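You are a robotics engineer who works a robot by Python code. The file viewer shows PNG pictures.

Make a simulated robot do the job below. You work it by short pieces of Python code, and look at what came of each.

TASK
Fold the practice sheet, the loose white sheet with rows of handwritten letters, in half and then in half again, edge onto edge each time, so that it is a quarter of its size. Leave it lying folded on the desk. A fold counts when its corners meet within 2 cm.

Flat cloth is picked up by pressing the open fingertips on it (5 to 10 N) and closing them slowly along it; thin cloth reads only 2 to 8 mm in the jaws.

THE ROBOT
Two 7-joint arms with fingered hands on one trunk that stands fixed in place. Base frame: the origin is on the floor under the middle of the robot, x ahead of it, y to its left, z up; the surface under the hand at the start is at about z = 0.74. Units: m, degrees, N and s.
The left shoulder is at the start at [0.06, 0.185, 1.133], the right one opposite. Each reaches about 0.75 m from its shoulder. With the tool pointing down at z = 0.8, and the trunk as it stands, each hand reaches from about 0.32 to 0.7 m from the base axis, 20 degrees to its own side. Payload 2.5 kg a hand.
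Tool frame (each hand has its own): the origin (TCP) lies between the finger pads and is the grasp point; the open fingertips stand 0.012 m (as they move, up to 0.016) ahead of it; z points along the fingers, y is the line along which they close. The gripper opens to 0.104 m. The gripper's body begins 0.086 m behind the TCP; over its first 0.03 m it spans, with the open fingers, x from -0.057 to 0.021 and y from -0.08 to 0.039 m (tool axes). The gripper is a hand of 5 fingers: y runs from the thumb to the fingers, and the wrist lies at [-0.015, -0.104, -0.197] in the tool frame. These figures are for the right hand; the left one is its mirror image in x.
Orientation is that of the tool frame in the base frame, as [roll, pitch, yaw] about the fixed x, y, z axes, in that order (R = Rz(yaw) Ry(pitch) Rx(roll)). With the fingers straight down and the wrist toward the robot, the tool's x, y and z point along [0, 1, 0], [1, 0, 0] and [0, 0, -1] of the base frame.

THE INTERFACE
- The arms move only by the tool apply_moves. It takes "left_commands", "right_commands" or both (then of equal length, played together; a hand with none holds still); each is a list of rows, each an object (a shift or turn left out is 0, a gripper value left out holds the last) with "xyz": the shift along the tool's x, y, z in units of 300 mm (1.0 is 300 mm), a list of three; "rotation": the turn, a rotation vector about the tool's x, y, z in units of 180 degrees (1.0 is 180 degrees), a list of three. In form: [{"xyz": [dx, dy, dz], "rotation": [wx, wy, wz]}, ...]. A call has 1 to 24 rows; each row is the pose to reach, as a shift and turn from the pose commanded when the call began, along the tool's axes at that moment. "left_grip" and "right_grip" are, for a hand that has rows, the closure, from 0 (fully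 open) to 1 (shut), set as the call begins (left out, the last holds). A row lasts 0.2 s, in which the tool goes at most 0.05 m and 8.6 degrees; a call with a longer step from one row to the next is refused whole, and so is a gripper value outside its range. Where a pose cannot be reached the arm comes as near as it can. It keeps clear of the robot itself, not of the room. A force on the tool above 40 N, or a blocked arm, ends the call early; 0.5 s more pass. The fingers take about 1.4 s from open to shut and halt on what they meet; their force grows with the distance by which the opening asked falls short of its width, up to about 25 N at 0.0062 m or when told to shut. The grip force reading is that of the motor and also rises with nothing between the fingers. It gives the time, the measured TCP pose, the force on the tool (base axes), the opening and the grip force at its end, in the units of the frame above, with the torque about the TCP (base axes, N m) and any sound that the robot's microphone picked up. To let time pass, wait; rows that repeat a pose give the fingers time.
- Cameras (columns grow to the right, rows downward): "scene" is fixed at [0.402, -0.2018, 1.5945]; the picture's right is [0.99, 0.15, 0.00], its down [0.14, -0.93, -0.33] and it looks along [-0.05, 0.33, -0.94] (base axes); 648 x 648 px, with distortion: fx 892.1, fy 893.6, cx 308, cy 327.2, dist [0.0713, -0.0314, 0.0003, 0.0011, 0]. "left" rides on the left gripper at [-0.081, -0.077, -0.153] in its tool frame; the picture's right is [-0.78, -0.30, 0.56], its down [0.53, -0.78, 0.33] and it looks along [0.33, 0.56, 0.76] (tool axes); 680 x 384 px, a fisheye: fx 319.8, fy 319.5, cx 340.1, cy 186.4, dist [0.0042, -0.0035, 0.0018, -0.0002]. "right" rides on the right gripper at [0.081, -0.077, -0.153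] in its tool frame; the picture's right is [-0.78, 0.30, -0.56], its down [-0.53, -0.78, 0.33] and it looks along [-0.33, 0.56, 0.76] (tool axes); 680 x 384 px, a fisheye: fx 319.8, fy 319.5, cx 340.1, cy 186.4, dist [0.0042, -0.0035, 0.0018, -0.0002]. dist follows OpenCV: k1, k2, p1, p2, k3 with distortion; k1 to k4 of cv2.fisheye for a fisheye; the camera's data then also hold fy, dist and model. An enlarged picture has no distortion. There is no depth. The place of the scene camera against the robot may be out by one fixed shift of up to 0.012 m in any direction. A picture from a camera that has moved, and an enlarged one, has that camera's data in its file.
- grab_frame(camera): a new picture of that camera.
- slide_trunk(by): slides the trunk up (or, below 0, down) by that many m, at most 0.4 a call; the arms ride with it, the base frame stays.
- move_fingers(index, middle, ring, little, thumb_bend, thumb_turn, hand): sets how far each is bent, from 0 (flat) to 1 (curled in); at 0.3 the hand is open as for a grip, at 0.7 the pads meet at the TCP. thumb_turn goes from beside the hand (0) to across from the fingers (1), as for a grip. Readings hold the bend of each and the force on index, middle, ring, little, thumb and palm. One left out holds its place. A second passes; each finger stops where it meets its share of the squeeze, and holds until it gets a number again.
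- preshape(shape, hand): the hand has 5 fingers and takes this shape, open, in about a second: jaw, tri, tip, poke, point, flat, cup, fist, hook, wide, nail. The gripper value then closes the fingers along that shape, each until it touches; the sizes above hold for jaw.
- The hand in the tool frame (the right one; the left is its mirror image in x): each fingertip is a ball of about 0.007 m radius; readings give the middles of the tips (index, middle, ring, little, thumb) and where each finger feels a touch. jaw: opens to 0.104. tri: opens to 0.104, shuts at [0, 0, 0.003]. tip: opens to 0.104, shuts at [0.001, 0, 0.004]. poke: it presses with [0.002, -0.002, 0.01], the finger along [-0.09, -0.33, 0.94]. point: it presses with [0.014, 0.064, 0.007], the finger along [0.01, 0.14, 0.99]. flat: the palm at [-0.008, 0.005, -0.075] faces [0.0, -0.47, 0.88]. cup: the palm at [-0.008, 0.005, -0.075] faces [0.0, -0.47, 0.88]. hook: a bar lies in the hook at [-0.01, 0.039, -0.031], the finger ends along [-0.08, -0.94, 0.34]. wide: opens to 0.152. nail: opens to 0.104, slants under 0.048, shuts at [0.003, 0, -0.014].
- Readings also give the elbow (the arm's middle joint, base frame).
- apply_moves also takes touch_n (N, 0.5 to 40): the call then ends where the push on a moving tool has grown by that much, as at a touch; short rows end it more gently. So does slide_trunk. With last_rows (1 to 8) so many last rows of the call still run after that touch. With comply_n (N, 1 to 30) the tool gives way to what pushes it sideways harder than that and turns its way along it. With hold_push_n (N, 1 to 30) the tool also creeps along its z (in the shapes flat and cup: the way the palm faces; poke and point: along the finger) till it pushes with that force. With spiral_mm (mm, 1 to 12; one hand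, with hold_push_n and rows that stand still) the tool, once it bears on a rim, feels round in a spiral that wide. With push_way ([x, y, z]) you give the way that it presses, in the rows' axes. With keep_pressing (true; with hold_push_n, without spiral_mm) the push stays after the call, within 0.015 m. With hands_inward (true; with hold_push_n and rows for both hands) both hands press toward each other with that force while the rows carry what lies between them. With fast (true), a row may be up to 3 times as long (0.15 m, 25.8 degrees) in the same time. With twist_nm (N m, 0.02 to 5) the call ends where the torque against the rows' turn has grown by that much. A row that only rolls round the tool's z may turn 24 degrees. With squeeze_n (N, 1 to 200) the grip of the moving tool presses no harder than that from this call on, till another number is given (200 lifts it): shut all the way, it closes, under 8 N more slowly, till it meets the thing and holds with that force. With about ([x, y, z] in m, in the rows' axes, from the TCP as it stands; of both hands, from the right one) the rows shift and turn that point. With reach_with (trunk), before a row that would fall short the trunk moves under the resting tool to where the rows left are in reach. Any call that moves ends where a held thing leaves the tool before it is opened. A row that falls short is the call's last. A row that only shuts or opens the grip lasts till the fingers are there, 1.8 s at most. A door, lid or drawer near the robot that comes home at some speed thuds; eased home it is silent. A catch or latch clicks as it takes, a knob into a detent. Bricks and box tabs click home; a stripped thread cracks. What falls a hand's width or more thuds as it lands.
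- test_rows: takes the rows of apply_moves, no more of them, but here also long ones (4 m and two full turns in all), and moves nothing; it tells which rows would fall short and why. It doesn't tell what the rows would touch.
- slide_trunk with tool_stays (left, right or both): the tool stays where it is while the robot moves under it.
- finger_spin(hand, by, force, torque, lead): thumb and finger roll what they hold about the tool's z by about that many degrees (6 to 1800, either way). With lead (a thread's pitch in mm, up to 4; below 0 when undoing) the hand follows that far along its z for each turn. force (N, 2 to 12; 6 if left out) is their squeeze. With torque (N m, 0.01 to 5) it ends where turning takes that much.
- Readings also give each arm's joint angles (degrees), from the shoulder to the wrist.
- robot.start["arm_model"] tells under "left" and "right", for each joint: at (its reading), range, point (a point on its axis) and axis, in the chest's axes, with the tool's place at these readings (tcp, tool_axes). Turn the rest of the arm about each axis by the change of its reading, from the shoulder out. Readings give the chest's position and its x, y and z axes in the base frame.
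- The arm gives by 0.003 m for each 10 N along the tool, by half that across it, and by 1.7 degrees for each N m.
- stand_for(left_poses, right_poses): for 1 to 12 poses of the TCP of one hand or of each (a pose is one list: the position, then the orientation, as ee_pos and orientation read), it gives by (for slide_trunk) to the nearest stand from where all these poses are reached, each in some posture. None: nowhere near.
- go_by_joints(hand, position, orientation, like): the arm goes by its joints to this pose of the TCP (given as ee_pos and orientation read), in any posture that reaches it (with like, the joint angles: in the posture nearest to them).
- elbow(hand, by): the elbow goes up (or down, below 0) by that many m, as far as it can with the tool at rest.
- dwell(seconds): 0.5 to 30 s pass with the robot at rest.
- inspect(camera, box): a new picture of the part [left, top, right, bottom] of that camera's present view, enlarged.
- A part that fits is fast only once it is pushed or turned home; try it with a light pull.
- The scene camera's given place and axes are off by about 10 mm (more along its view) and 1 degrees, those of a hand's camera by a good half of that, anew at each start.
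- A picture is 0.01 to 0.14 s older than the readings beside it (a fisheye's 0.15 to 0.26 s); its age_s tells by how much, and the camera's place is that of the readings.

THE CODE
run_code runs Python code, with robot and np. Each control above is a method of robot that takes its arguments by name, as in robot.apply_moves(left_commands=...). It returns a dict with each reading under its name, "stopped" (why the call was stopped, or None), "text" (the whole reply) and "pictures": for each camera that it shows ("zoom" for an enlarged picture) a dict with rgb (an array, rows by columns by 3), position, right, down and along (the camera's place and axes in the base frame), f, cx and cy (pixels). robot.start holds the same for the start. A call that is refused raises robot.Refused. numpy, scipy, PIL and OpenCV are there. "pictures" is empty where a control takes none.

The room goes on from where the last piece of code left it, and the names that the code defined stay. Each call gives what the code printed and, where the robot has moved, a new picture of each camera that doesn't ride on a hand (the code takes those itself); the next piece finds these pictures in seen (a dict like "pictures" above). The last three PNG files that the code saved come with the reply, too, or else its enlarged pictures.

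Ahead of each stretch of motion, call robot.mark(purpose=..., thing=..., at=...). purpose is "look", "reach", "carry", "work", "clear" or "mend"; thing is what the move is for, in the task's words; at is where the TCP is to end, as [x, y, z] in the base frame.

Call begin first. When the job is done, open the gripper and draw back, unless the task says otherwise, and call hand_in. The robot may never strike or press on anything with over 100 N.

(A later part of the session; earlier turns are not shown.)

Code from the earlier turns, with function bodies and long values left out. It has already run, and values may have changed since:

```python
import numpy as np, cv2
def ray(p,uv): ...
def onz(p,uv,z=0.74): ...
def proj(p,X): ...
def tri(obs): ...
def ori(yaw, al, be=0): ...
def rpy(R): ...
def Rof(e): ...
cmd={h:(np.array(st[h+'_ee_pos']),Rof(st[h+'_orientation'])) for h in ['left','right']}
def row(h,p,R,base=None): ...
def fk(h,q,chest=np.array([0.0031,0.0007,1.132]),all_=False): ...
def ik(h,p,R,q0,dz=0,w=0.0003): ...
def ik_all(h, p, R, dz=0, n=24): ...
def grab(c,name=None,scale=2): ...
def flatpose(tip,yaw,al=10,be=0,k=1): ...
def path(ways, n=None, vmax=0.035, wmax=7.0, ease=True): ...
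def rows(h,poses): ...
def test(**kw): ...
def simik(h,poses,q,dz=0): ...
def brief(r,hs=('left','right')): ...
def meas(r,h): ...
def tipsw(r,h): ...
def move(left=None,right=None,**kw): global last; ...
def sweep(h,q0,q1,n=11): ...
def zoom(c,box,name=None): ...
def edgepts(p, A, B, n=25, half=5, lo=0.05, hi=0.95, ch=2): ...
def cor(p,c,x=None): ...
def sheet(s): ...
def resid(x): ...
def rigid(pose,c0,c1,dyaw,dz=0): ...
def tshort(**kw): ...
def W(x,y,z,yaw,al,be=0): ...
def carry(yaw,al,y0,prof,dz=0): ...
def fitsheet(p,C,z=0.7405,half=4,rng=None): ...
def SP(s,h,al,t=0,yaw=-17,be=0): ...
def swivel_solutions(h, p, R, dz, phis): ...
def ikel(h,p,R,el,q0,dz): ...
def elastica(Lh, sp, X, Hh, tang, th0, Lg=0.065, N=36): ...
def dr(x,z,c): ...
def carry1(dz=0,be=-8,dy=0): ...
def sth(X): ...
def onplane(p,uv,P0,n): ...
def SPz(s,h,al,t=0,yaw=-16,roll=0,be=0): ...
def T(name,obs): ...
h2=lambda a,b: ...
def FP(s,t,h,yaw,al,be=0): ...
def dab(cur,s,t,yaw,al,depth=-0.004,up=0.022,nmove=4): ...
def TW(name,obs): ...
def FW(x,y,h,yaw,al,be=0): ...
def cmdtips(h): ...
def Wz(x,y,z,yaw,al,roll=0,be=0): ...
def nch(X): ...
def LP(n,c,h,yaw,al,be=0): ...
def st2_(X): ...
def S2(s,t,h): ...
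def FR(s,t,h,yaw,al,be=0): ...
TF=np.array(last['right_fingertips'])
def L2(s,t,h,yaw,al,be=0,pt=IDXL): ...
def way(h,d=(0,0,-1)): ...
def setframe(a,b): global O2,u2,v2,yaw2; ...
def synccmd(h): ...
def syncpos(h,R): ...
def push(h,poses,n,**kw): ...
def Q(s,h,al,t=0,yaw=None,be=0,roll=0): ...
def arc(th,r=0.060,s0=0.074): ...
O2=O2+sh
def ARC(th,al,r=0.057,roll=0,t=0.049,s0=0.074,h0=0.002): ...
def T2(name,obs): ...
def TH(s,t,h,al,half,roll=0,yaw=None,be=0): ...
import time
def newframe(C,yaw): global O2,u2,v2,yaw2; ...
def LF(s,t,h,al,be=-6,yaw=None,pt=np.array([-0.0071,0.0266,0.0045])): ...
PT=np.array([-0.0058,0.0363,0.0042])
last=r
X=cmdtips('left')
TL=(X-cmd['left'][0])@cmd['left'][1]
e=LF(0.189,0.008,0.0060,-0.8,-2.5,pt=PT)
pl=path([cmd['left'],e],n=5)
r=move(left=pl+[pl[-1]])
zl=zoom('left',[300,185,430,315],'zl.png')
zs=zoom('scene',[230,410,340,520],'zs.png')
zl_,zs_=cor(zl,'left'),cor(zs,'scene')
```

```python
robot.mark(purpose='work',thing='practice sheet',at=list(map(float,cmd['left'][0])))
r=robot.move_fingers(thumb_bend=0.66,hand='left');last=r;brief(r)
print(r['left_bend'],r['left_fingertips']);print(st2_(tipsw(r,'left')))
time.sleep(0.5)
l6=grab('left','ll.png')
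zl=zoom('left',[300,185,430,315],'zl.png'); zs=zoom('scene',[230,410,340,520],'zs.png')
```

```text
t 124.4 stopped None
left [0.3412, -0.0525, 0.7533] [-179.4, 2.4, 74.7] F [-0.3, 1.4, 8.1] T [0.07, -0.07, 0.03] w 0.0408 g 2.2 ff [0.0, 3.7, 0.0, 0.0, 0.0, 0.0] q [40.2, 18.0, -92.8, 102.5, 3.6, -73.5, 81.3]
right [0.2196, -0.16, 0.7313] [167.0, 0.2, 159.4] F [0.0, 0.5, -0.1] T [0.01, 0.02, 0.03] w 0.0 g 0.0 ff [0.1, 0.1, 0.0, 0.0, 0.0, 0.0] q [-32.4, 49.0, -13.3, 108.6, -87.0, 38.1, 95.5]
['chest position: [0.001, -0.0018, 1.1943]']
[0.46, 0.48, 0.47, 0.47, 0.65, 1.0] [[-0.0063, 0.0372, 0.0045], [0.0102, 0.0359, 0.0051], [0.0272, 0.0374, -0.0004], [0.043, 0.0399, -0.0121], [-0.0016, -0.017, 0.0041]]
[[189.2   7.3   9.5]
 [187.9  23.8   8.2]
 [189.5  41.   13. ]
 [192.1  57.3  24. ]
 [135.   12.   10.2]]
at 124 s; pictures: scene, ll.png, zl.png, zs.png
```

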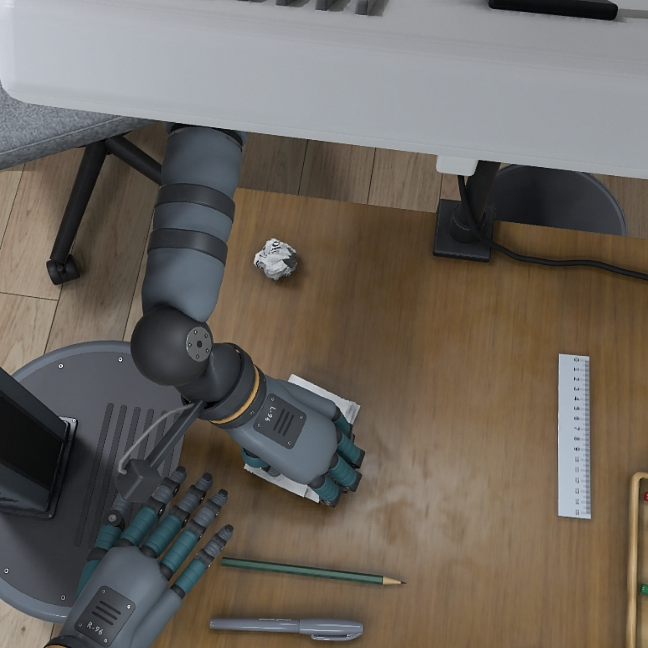

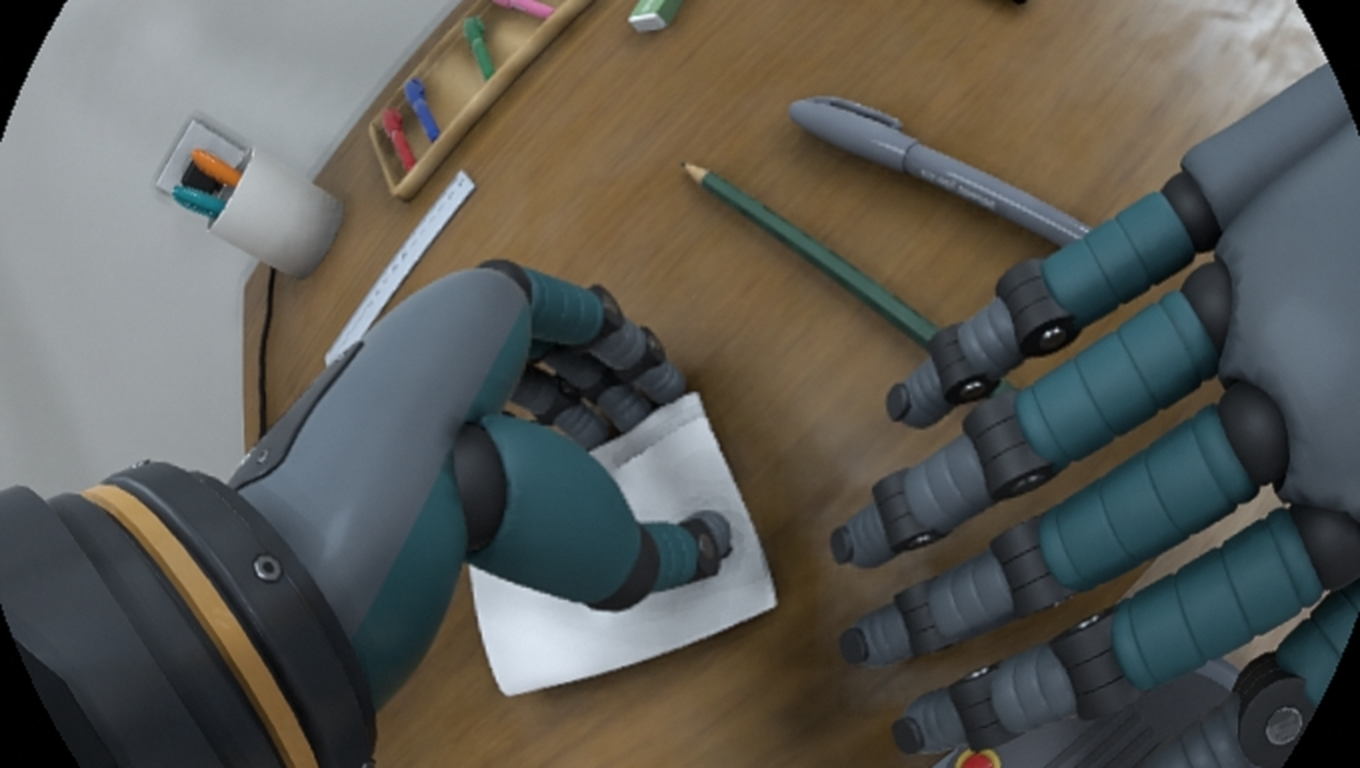

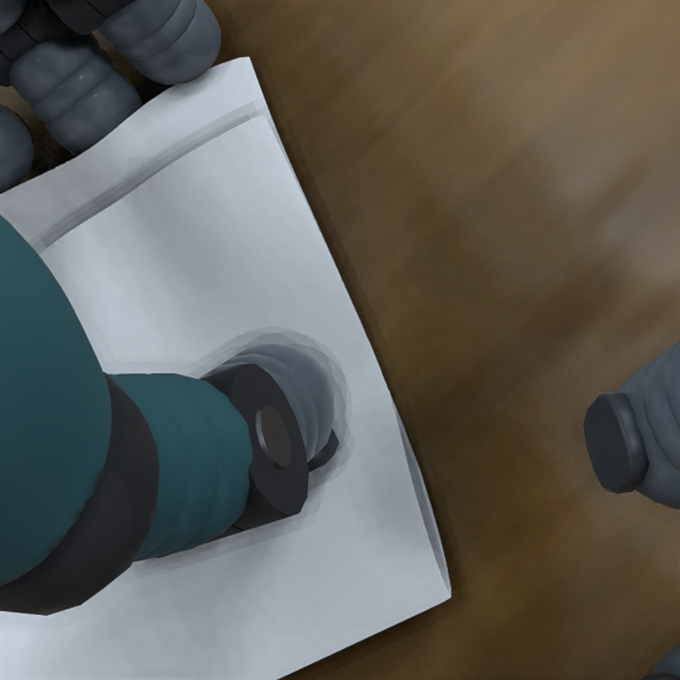

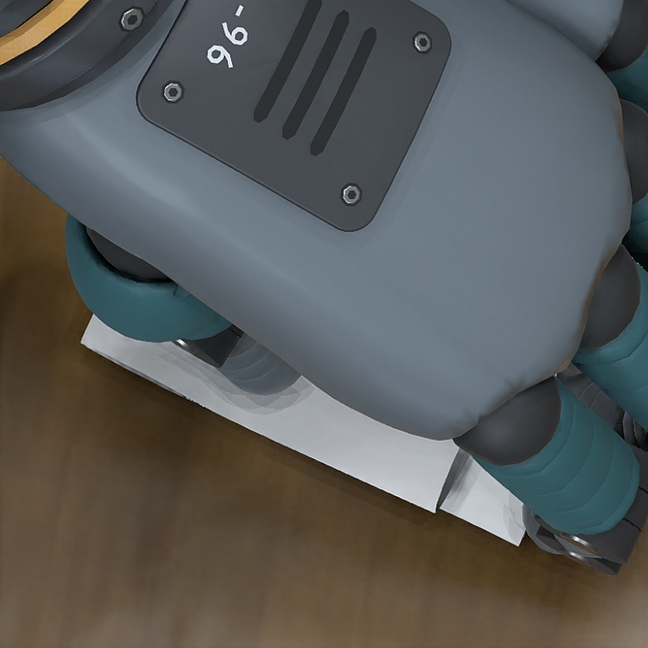

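```python
zl_,zs_=cor(zl,'left'),cor(zs,'scene')
T2('low far right',[(zl_,(248,57)),(zs_,(519,546))]);T2('top right',[(zl_,(266,113)),(zs_,(436,513))]);T2('hinge right',[(zl_,(451,596)),(zs_,(80,343))])
TL=np.array(last['left_fingertips'])
print(st2_(cmd['left'][0]+TL@cmd['left'][1].T).tolist())
e=LF(0.1885,0.008,0.0038,-2.4,4.0,pt=PT)
print(st2_(e[0]+TL@e[1].T).tolist())
pl=path([cmd['left'],e],n=3)
print(tshort(left=pl))
robot.mark(purpose='work',thing='practice sheet',at=list(map(float,e[0])))
r=move(left=pl+[pl[-1]]);cmd['left']=e
print(st2_(tipsw(r,'left')));print(r['left_bend'],r['left_fingertips'])
time.sleep(0.3)
zl=zoom('left',[300,185,430,315],'zl.png'); zs=zoom('scene',[230,410,340,520],'zs.png')
```

```text
low far right [186.9   2.1  -0.5] [0.3 0.3]
top right [173.1   0.3   6.6] [0.1 0.1]
hinge right [107.7   2.5   2.4] [0.4 0.4]
[[189.9, 7.5, 5.7], [188.6, 23.9, 4.4], [190.2, 41.2, 9.1], [192.8, 57.5, 20.1], [135.7, 12.2, 6.7]]
[[189.4, 7.5, 3.4], [188.1, 24.0, 4.0], [189.8, 40.6, 10.6], [192.8, 55.6, 23.3], [135.3, 12.0, 6.4]]
every row is in reach
t 125.7 stopped None
left [0.3424, -0.0538, 0.7539] [-178.3, -3.7, 74.7] F [1.4, 1.0, 9.2] T [-0.09, -0.24, 0.05] w 0.0382 g 3.4 ff [4.8, 2.5, 0.0, 0.0, 0.1, 0.1] q [41.0, 13.3, -93.5, 99.7, 4.7, -80.2, 78.5]
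right [0.2194, -0.1598, 0.7315] [167.0, 0.2, 159.4] F [0.8, -0.9, 0.0] T [0.0, -0.01, -0.04] w 0.0 g 0.0 ff [0.1, 0.0, 0.1, 0.1, 0.0, 0.0] q [-32.5, 49.0, -13.3, 108.7, -87.1, 38.1, 95.5]
["left joints allow a turn about the tool's z of: [70.0, -50.0]", 'chest position: [0.0012, -0.0018, 1.1944]']
[[190.6   7.    8.7]
 [187.7  23.    9. ]
 [191.   40.1  15.7]
 [193.8  55.1  28.4]
 [138.9  11.5  12.5]]
[0.46, 0.48, 0.47, 0.47, 0.66, 1.0] [[-0.0063, 0.0372, 0.0045], [0.0097, 0.0343, 0.0053], [0.0272, 0.0374, -0.0004], [0.043, 0.0399, -0.0121], [-0.0015, -0.0146, 0.0025]]
at 126 s; pictures: scene, zl.png, zs.png
```

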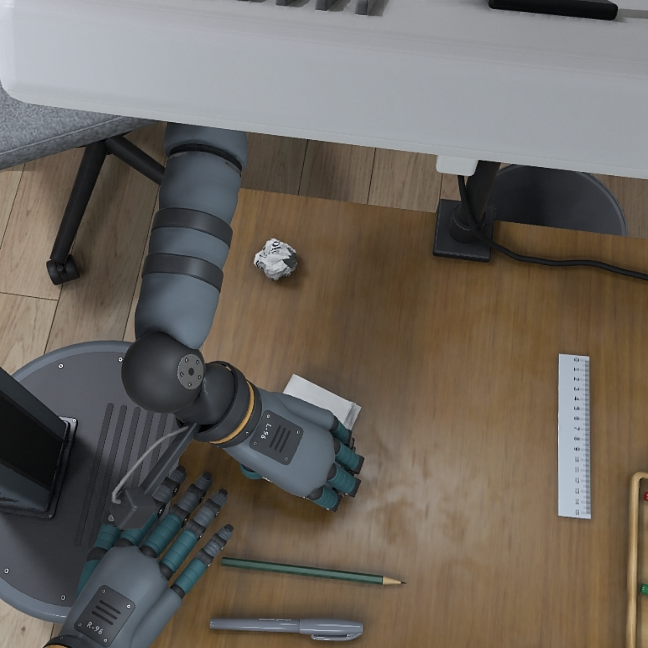

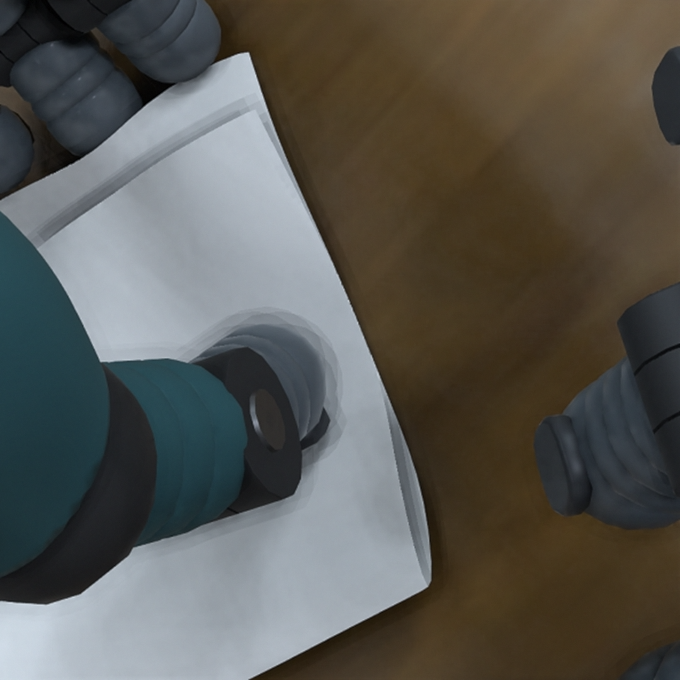

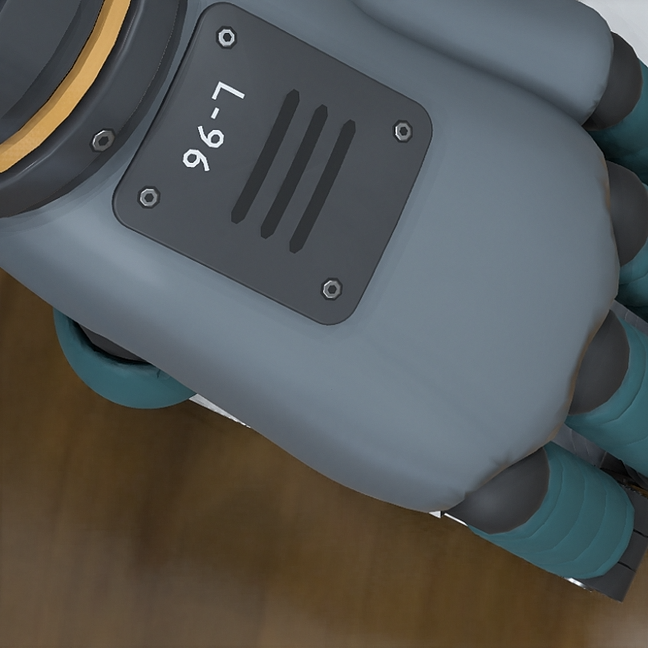

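```python
e=LF(0.1885,0.008,0.0035,-0.6,4.0,pt=PT)
robot.mark(purpose='work',thing='practice sheet',at=list(map(float,e[0])))
r=move(left=[e,e]);cmd['left']=e
r=robot.move_fingers(thumb_bend=0.72,hand='left');last=r;brief(r,('left',))
print(r['left_bend'],r['left_fingertips']);print(st2_(tipsw(r,'left')))
time.sleep(0.5)
l6=grab('left','ll.png')
zl=zoom('left',[300,185,430,315],'zl.png'); zs=zoom('scene',[255,340,385,470],'zs.png')
```

```text
t 126.6 stopped None
left [0.341, -0.054, 0.7527] [-179.9, -3.8, 74.7] F [-1.5, 0.7, 11.5] T [0.04, 0.07, -0.01] w 0.0375 g 1.0 ff [0.9, 0.8, 0.0, 0.1, 0.5, 0.0] q [40.4, 13.4, -94.2, 99.9, 2.3, -80.1, 79.6]
right [0.2194, -0.1602, 0.7313] [167.0, 0.2, 159.4] F [-0.3, -0.4, -0.3] T [-0.02, 0.0, 0.0] w 0.0 g 0.0 ff [0.1, 0.0, 0.1, 0.0, 0.1, 0.1] q [-32.4, 49.0, -13.3, 108.6, -87.0, 38.2, 95.4]
["left joints allow a turn about the tool's z of: [70.0, -50.0]", 'chest position: [0.0008, -0.0019, 1.1944]']
t 127.5 stopped None
left [0.3416, -0.0554, 0.7519] [179.5, -3.6, 74.7] F [0.2, 0.7, 8.8] T [-0.13, -0.26, 0.0] w 0.0251 g 3.7 ff [6.0, 1.3, 0.1, 0.0, 0.1, 0.1] q [40.2, 13.6, -94.5, 100.0, 1.5, -79.8, 79.9]
['chest position: [0.0012, -0.0021, 1.1943]']
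[0.47, 0.48, 0.46, 0.47, 0.72, 1.0] [[-0.0072, 0.0372, 0.0037], [0.0105, 0.036, 0.0041], [0.0272, 0.0374, -0.0004], [0.043, 0.0399, -0.0121], [-0.0023, -0.0018, 0.0013]]
[[190.5   4.2   8.9]
 [189.3  21.9   9.6]
 [190.6  38.2  15.1]
 [193.   53.3  27.8]
 [151.5   8.9  11.2]]
at 128 s; pictures: scene, ll.png, zl.png, zs.png
```

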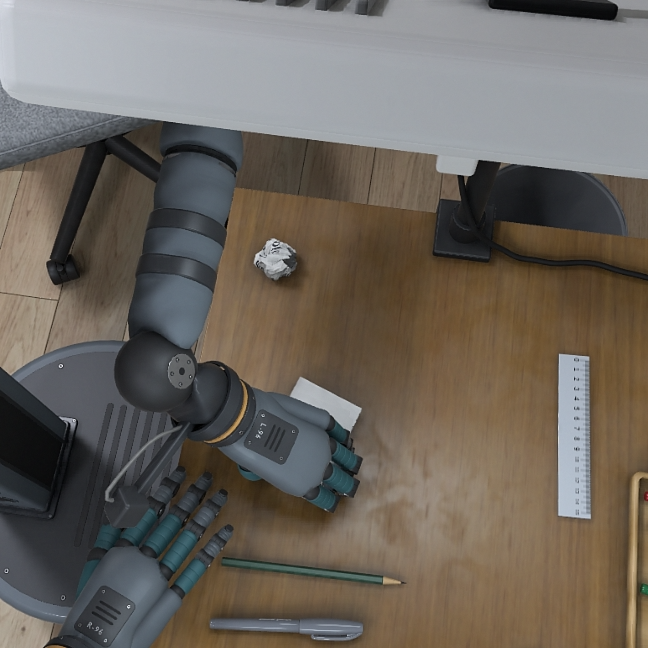

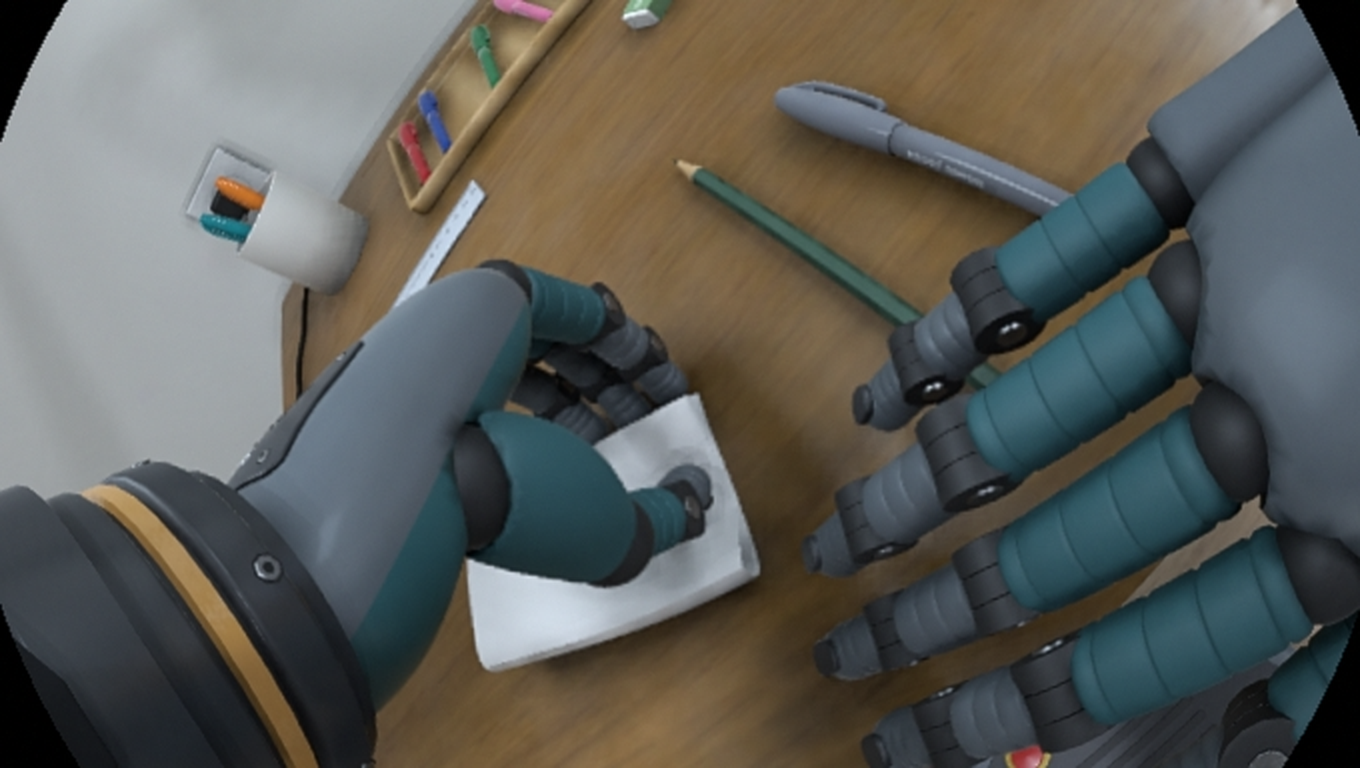

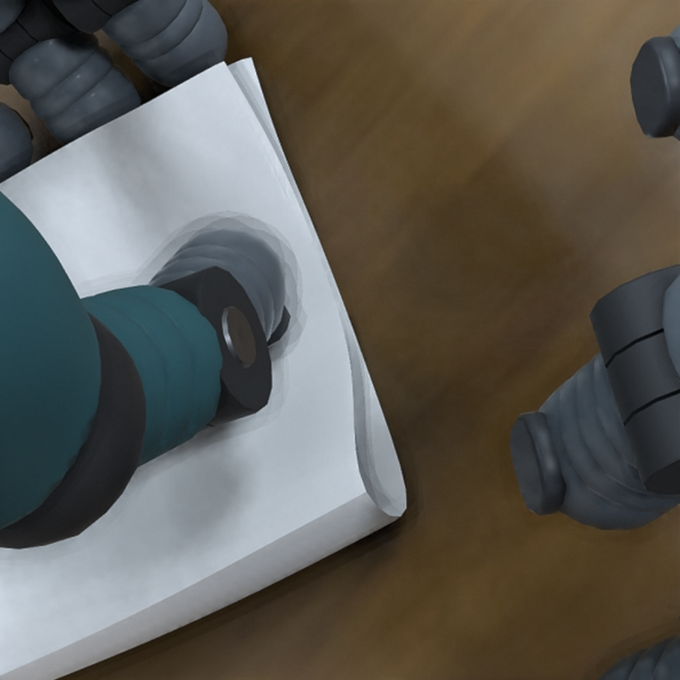

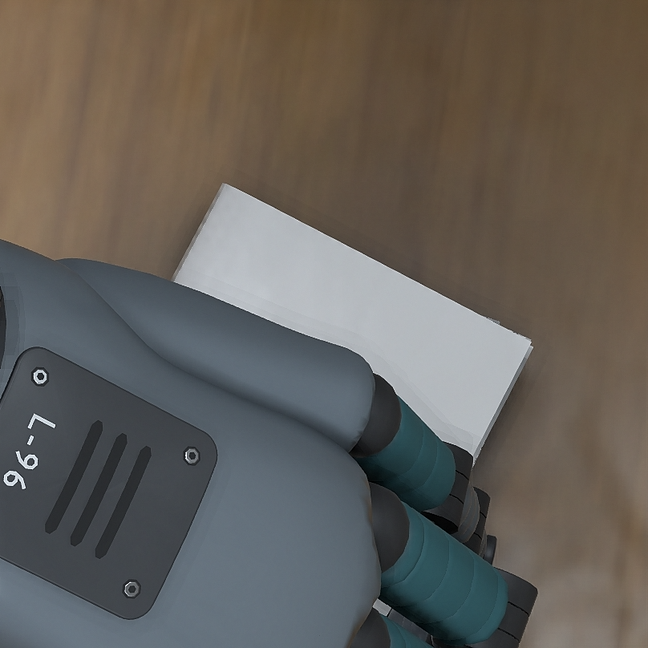

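```python
zl_,zs_=cor(zl,'left'),cor(zs,'scene')
for uv,hh in (((251,58),0.002),((225,62),0.008),((406,508),0.003),((395,517),0.007),((366,492),0.012),((250,566),0.012),((0,668),0.012),((250,600),0.005),((60,678),0.005)): print(uv,st2_(onz(zl_,uv,O2[2]+hh)))
l6c=cor(l6,'left')
T2('hinge left',[(l6c,h2(487,668)),(zs_,(223,183))])
print('far left',st2_(onz(zs_,(531,340),O2[2]+0.008)),st2_(onz(zs_,(533,348),O2[2]+0.003)), st2_(onz(zs_,(173,280),O2[2]+0.006)))
print(last['right_bend'],last['right_fingertips']);print(TF)
for yw in (69.4,62,55):
    ps=[FR(0.116,0.006,h_,yw,15) for h_ in (0.03,0.0)]
    print(yw,tshort(right=ps),st2_(ps[1][0]+TF@ps[1][1].T).tolist())
```

```text
(251, 58) [[184.1  -2.    2. ]]
(225, 62) [[182.   -1.1   8. ]]
(406, 508) [[119.    0.4   3. ]]
(395, 517) [[117.5   0.1   7. ]]
(366, 492) [[120.   -0.2  12. ]]
(250, 566) [[119.2  17.6  12. ]]
(0, 668) [[123.6  58.5  12. ]]
(250, 600) [[117.9  23.6   5. ]]
(60, 678) [[120.9  55.2   5. ]]
hinge left [123.5 101.1  28.3] [0.4 0.4]
far left [[189.  102.1   8. ]] [[189.6 102.1   3. ]] [[119.  85.   6.]]
[0.0, 0.01, 0.01, 0.01, 0.7, 0.0] [[0.0119, 0.0971, -0.0251], [-0.0115, 0.1027, -0.0156], [-0.0325, 0.0968, -0.0248], [-0.055, 0.0748, -0.0374], [0.04, 0.0567, -0.0468]]
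[[ 0.0117  0.0966 -0.0248]
 [-0.0109  0.1064 -0.0207]
 [-0.0325  0.0972 -0.0238]
 [-0.055   0.0748 -0.0374]
 [ 0.04    0.0567 -0.0468]]
69.4 every row is in reach [[92.5, -2.4, 1.4], [116.0, 6.0, 0.0], [136.6, -5.6, 0.6], [156.7, -32.7, 8.0], [60.3, -43.9, 12.3]]
62 every row is in reach [[91.6, 0.7, 1.4], [116.0, 6.0, 0.0], [135.0, -8.2, 0.6], [151.4, -37.6, 8.0], [54.4, -36.3, 12.3]]
55 every row is in reach [[91.2, 3.7, 1.4], [116.0, 6.0, 0.0], [133.1, -10.4, 0.6], [145.8, -41.6, 8.0], [49.7, -28.5, 12.3]]
at 128 s; pictures: scene
```

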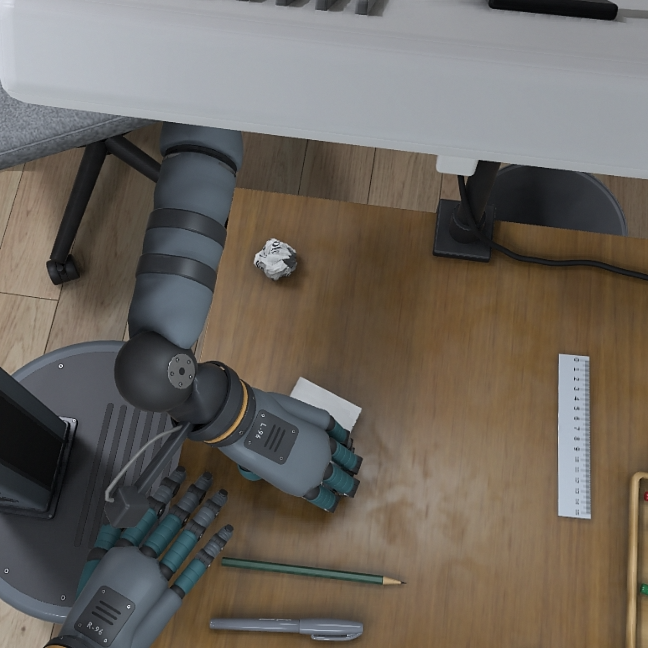

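```python
w1=FR(0.112,-0.002,0.038,63,15); w2=FR(0.1205,0.007,0.030,62,15); w3=FR(0.1205,0.007,0.020,62,15)
pr=path([cmd['right'],w1,w2,w3],n=7)
e=LF(0.1885,0.008,0.0037,1.0,4.0,pt=PT)
pl=path([cmd['left'],e],n=3);pl=pl+[pl[-1]]*4
print(tshort(left=pl,right=pr))
robot.mark(purpose='reach',thing='practice sheet',at=list(map(float,w3[0])))
r=move(left=pl,right=pr);cmd['left']=e
print(st2_(tipsw(r,'left')));print(st2_(tipsw(r,'right')))
time.sleep(0.3)
l6=grab('left','ll.png')
zl=zoom('left',[300,185,430,315],'zl.png')
```

```text
every row is in reach
t 129.4 stopped None
left [0.3417, -0.0538, 0.7511] [178.2, -4.0, 74.3] F [1.3, 1.1, 7.2] T [-0.09, -0.14, -0.04] w 0.0245 g 3.3 ff [4.5, 1.3, 0.0, 0.0, 0.0, 0.0] q [39.8, 13.8, -95.2, 100.1, -0.6, -79.5, 80.4]
right [0.2544, -0.1308, 0.7137] [164.1, 0.0, 152.1] F [-2.4, -2.4, 3.4] T [0.35, -0.28, 0.01] w 0.0 g 0.0 ff [0.0, 0.1, 0.1, 0.0, 0.0, 0.0] q [-25.7, 41.2, -18.1, 103.5, -91.8, 33.8, 100.1]
["left joints allow a turn about the tool's z of: [70.0, -50.0]", "right joints allow a turn about the tool's z of: [60.0, -160.0]", 'chest position: [0.0008, -0.0022, 1.1944]']
[[190.2   5.4   8.9]
 [190.   22.8  10.2]
 [190.4  39.5  15.4]
 [192.7  54.4  28.2]
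 [151.1  11.1  12. ]]
[[ 96.3   2.3  25.2]
 [119.4   5.9  19.2]
 [140.1  -7.1  23. ]
 [156.2 -36.4  31. ]
 [ 59.1 -35.3  35. ]]
at 129 s; pictures: scene, ll.png, zl.png
```

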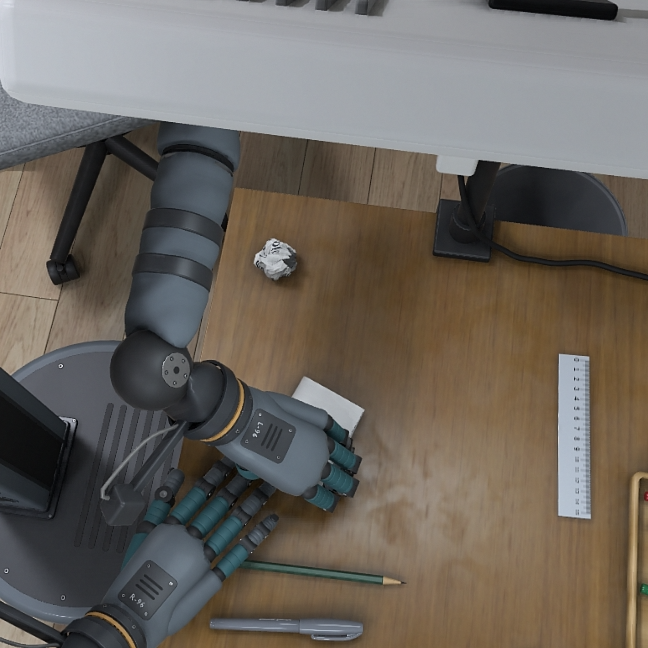

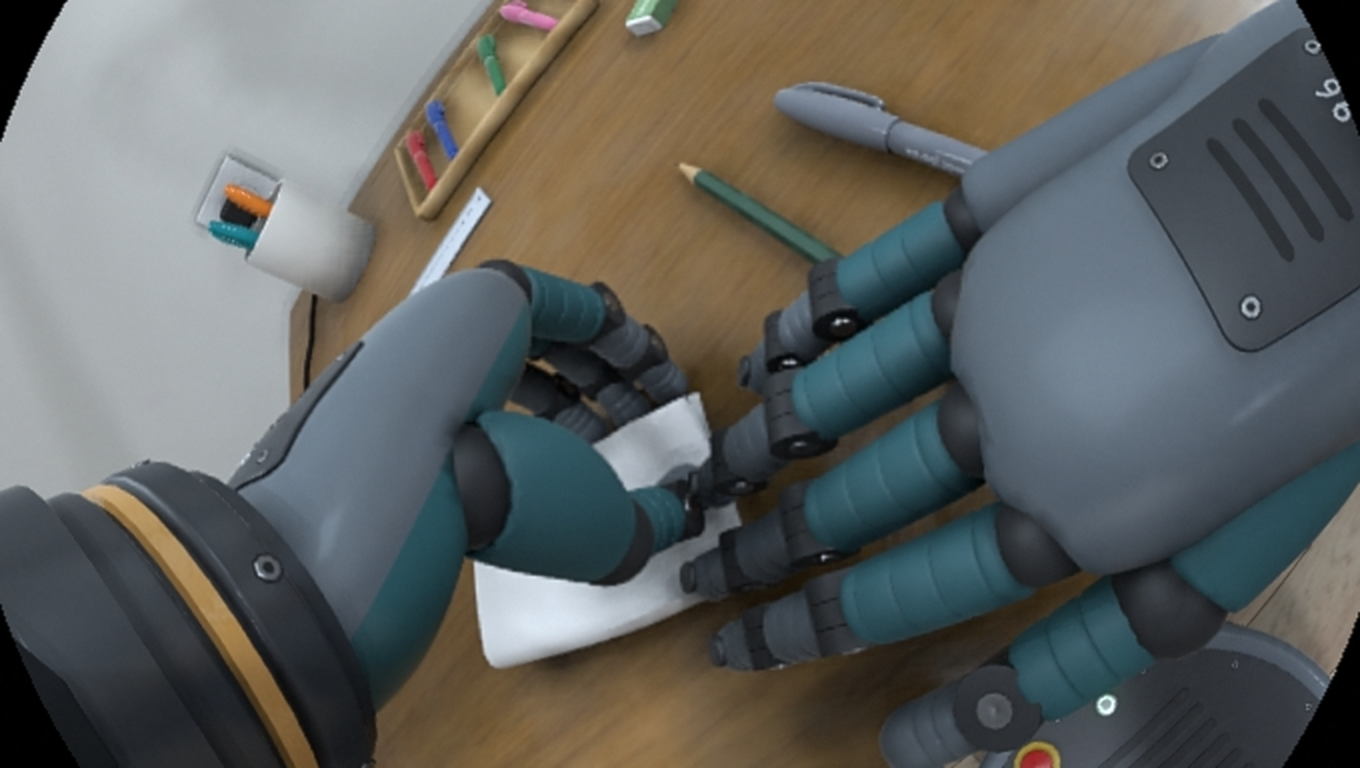

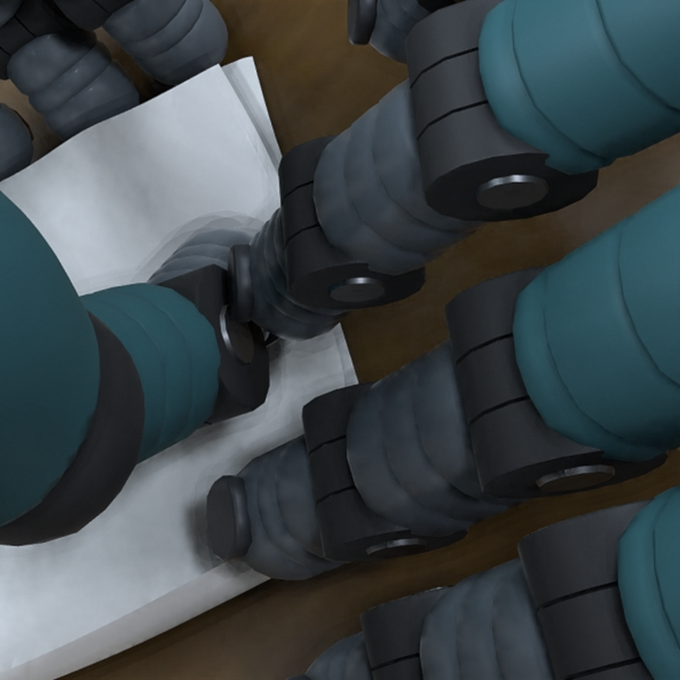

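```python
w1=FR(0.1205,0.0055,0.021,55,15); w2=FR(0.1205,0.0055,0.017,49,15)
pr=path([cmd['right'],w1,w2],n=4)
print(tshort(right=pr+[FR(0.1205,0.0055,-0.008,49,15)]))
robot.mark(purpose='work',thing='practice sheet',at=list(map(float,FR(0.1205,0.0055,0.005,49,15)[0])))
r=move(right=pr+[pr[-1]])
print(st2_(tipsw(r,'left')));print(st2_(tipsw(r,'right')))
time.sleep(0.3)
l6=grab('left','ll.png')
zl=zoom('left',[300,185,430,315],'zl.png')
```

```text
every row is in reach
t 131.0 stopped None
left [0.3416, -0.0538, 0.7512] [178.3, -4.1, 74.4] F [0.0, 0.7, 7.0] T [-0.12, -0.15, -0.03] w 0.0245 g 2.5 ff [3.7, 1.4, 0.1, 0.0, 0.1, 0.0] q [39.8, 13.7, -95.2, 100.0, -0.5, -79.6, 80.4]
right [0.2377, -0.1188, 0.7101] [164.6, 0.0, 139.0] F [0.4, 0.7, 0.8] T [0.11, -0.1, 0.01] w 0.0 g 0.0 ff [0.0, 0.0, 0.0, 0.1, 0.0, 0.0] q [-35.2, 35.5, -16.5, 108.7, -108.2, 22.2, 115.2]
["right joints allow a turn about the tool's z of: [40.0, -160.0]", 'chest position: [0.001, -0.0016, 1.1944]']
[[190.1   5.5   8.9]
 [189.9  22.8  10.2]
 [190.3  39.5  15.5]
 [192.5  54.4  28.3]
 [150.7  11.2  10.7]]
[[ 96.7   6.   20.9]
 [121.5   5.4  20.1]
 [137.5 -12.4  20. ]
 [146.3 -45.3  26.8]
 [ 52.1 -22.2  31.1]]
at 131 s; pictures: scene, ll.png, zl.png
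```

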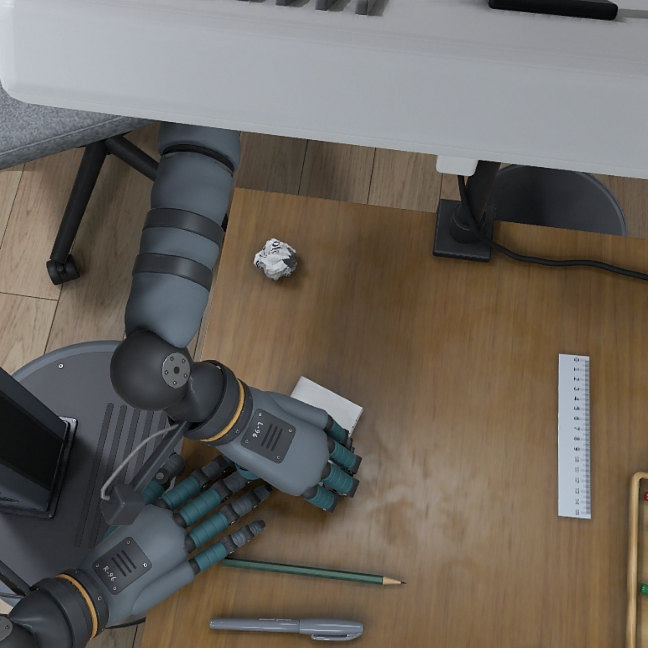

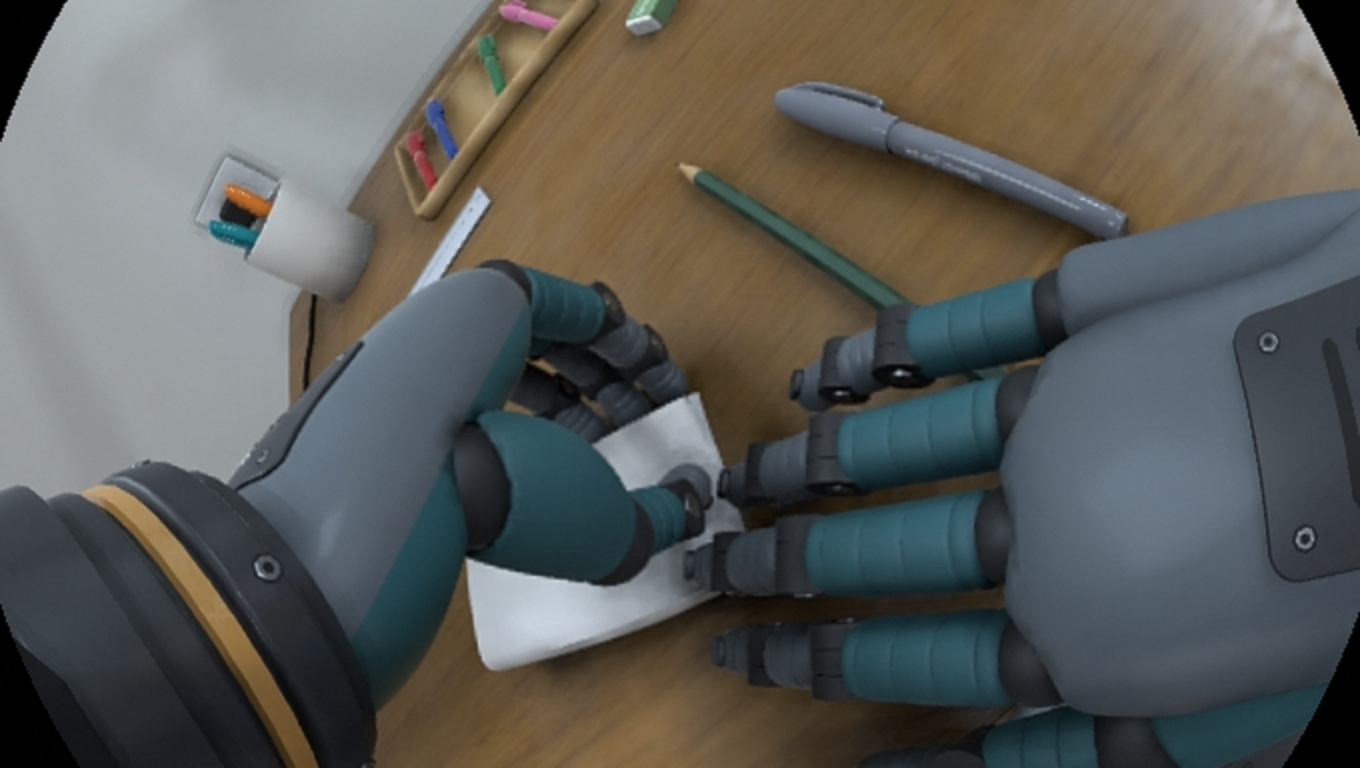

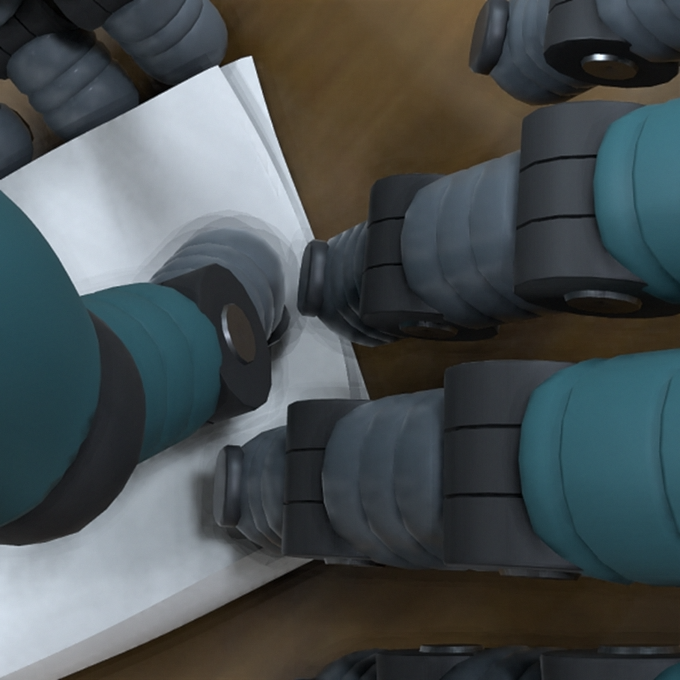

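```python
p0=cmd['right']
r=push('right',[p0]*10,14,keep_pressing=True)
print(st2_(tipsw(r,'left')));print(st2_(tipsw(r,'right')))
time.sleep(0.3)
l6=grab('left','ll.png')
zl=zoom('left',[300,185,430,315],'zl.png'); zs=zoom('scene',[255,340,385,470],'zs.png')
```

```text
t 133.5 stopped None
left [0.3414, -0.0537, 0.7512] [178.3, -4.1, 74.4] F [1.2, -0.4, 6.2] T [-0.09, -0.17, -0.03] w 0.0246 g 2.5 ff [3.3, 0.9, 0.0, 0.0, 0.0, 0.0] q [39.8, 13.7, -95.2, 99.9, -0.5, -79.5, 80.3]
right [0.2383, -0.1163, 0.6952] [163.0, 0.2, 139.2] F [-4.3, -1.0, 10.5] T [0.73, -0.88, 0.14] w 0.0 g 0.1 ff [0.0, 0.1, 0.0, 0.2, 0.0, 0.1] q [-32.9, 35.3, -19.5, 103.5, -96.2, 19.2, 102.6]
["right joints allow a turn about the tool's z of: [40.0, -160.0]", 'chest position: [-0.0013, -0.0012, 1.1945]']
[[189.9   5.5   8.9]
 [189.6  22.9  10.2]
 [190.1  39.6  15.5]
 [192.3  54.5  28.3]
 [150.   10.4  11.5]]
[[ 95.6   7.4   8.4]
 [119.5   8.1   6.9]
 [136.4 -10.8   7.7]
 [145.3 -43.8  13.8]
 [ 50.9 -21.1  17.2]]
at 133 s; pictures: scene, ll.png, zl.png, zs.png
```

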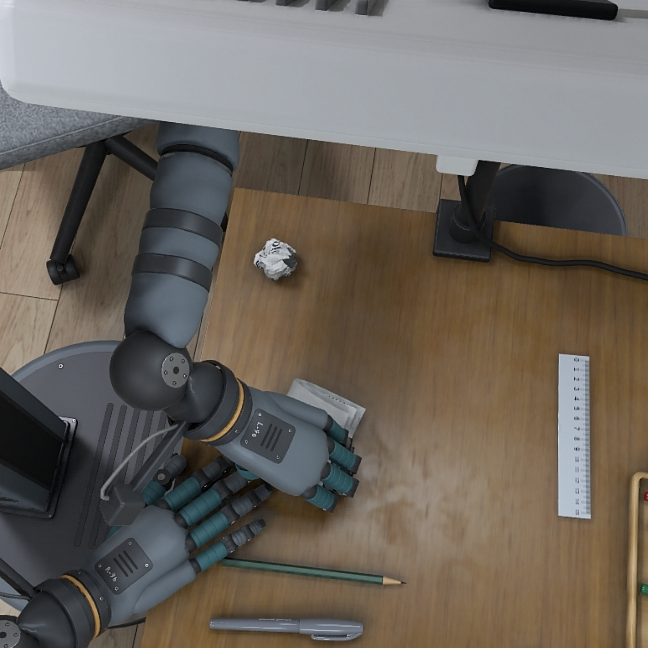

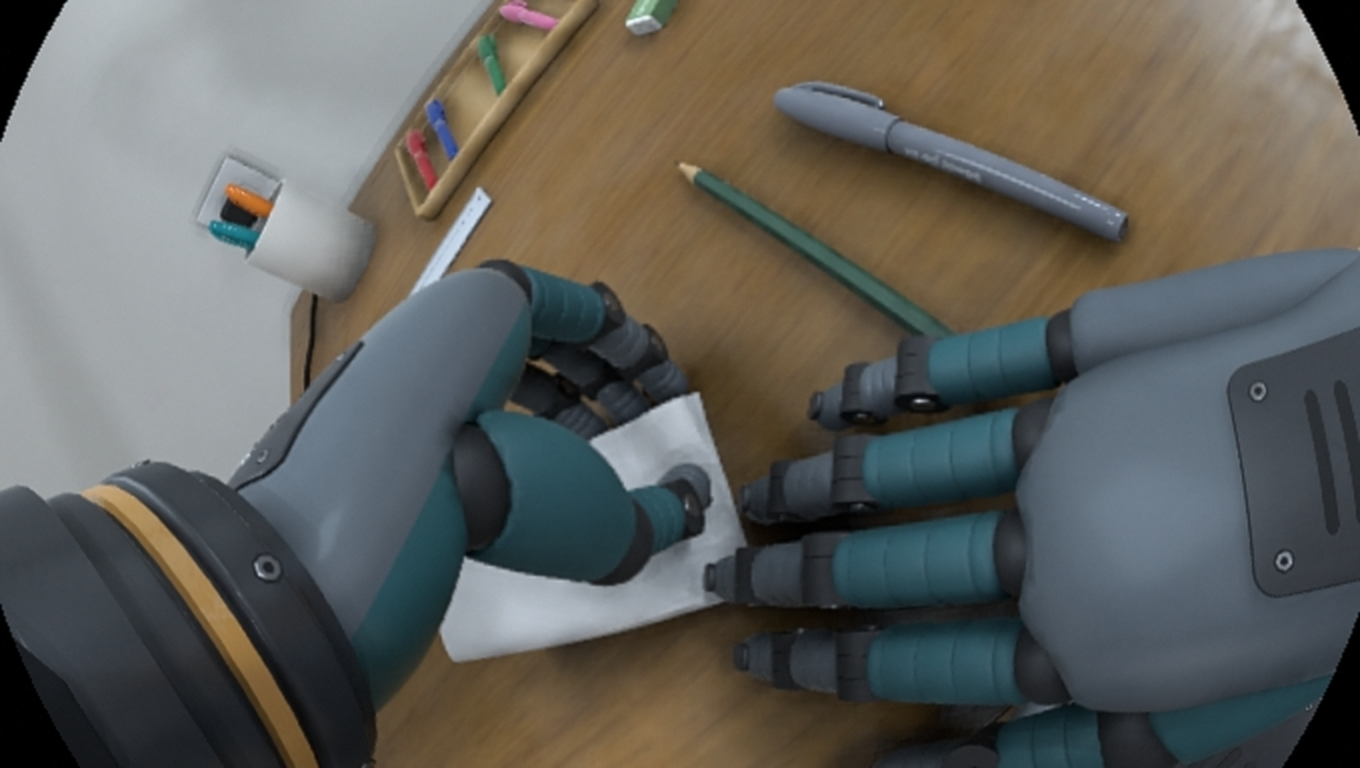

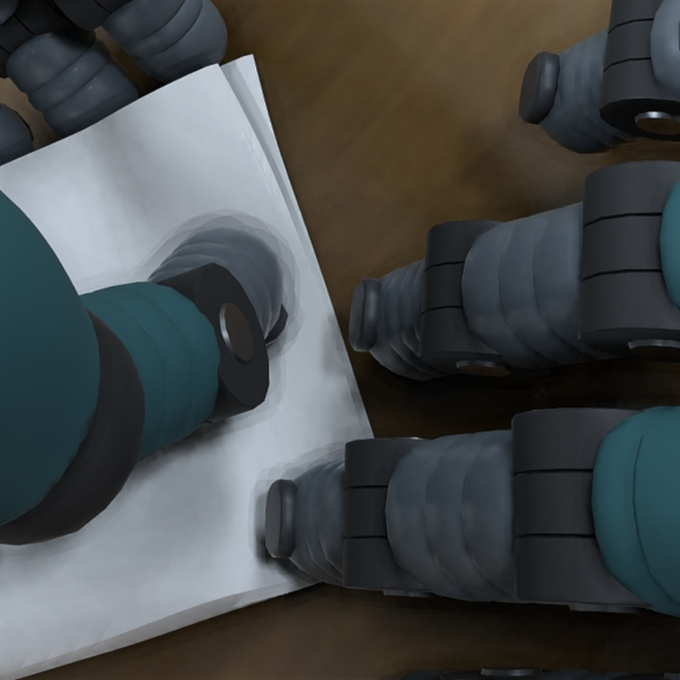

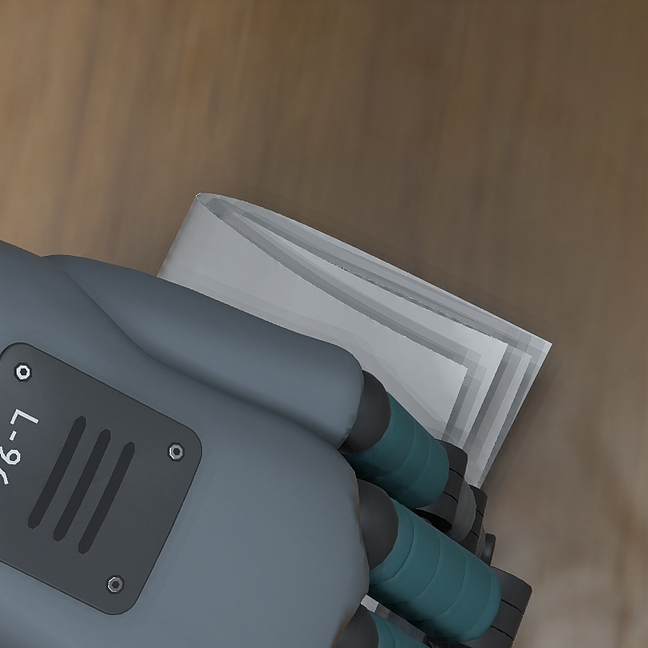

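```python
time.sleep(0.5)
r6=grab('right','rr.png')
zr=zoom('right',[370,30,510,170],'zr.png'); zs=zoom('scene',[275,355,385,465],'zs.png')
```

```text
at 133 s; pictures: rr.png, zr.png, zs.png
```

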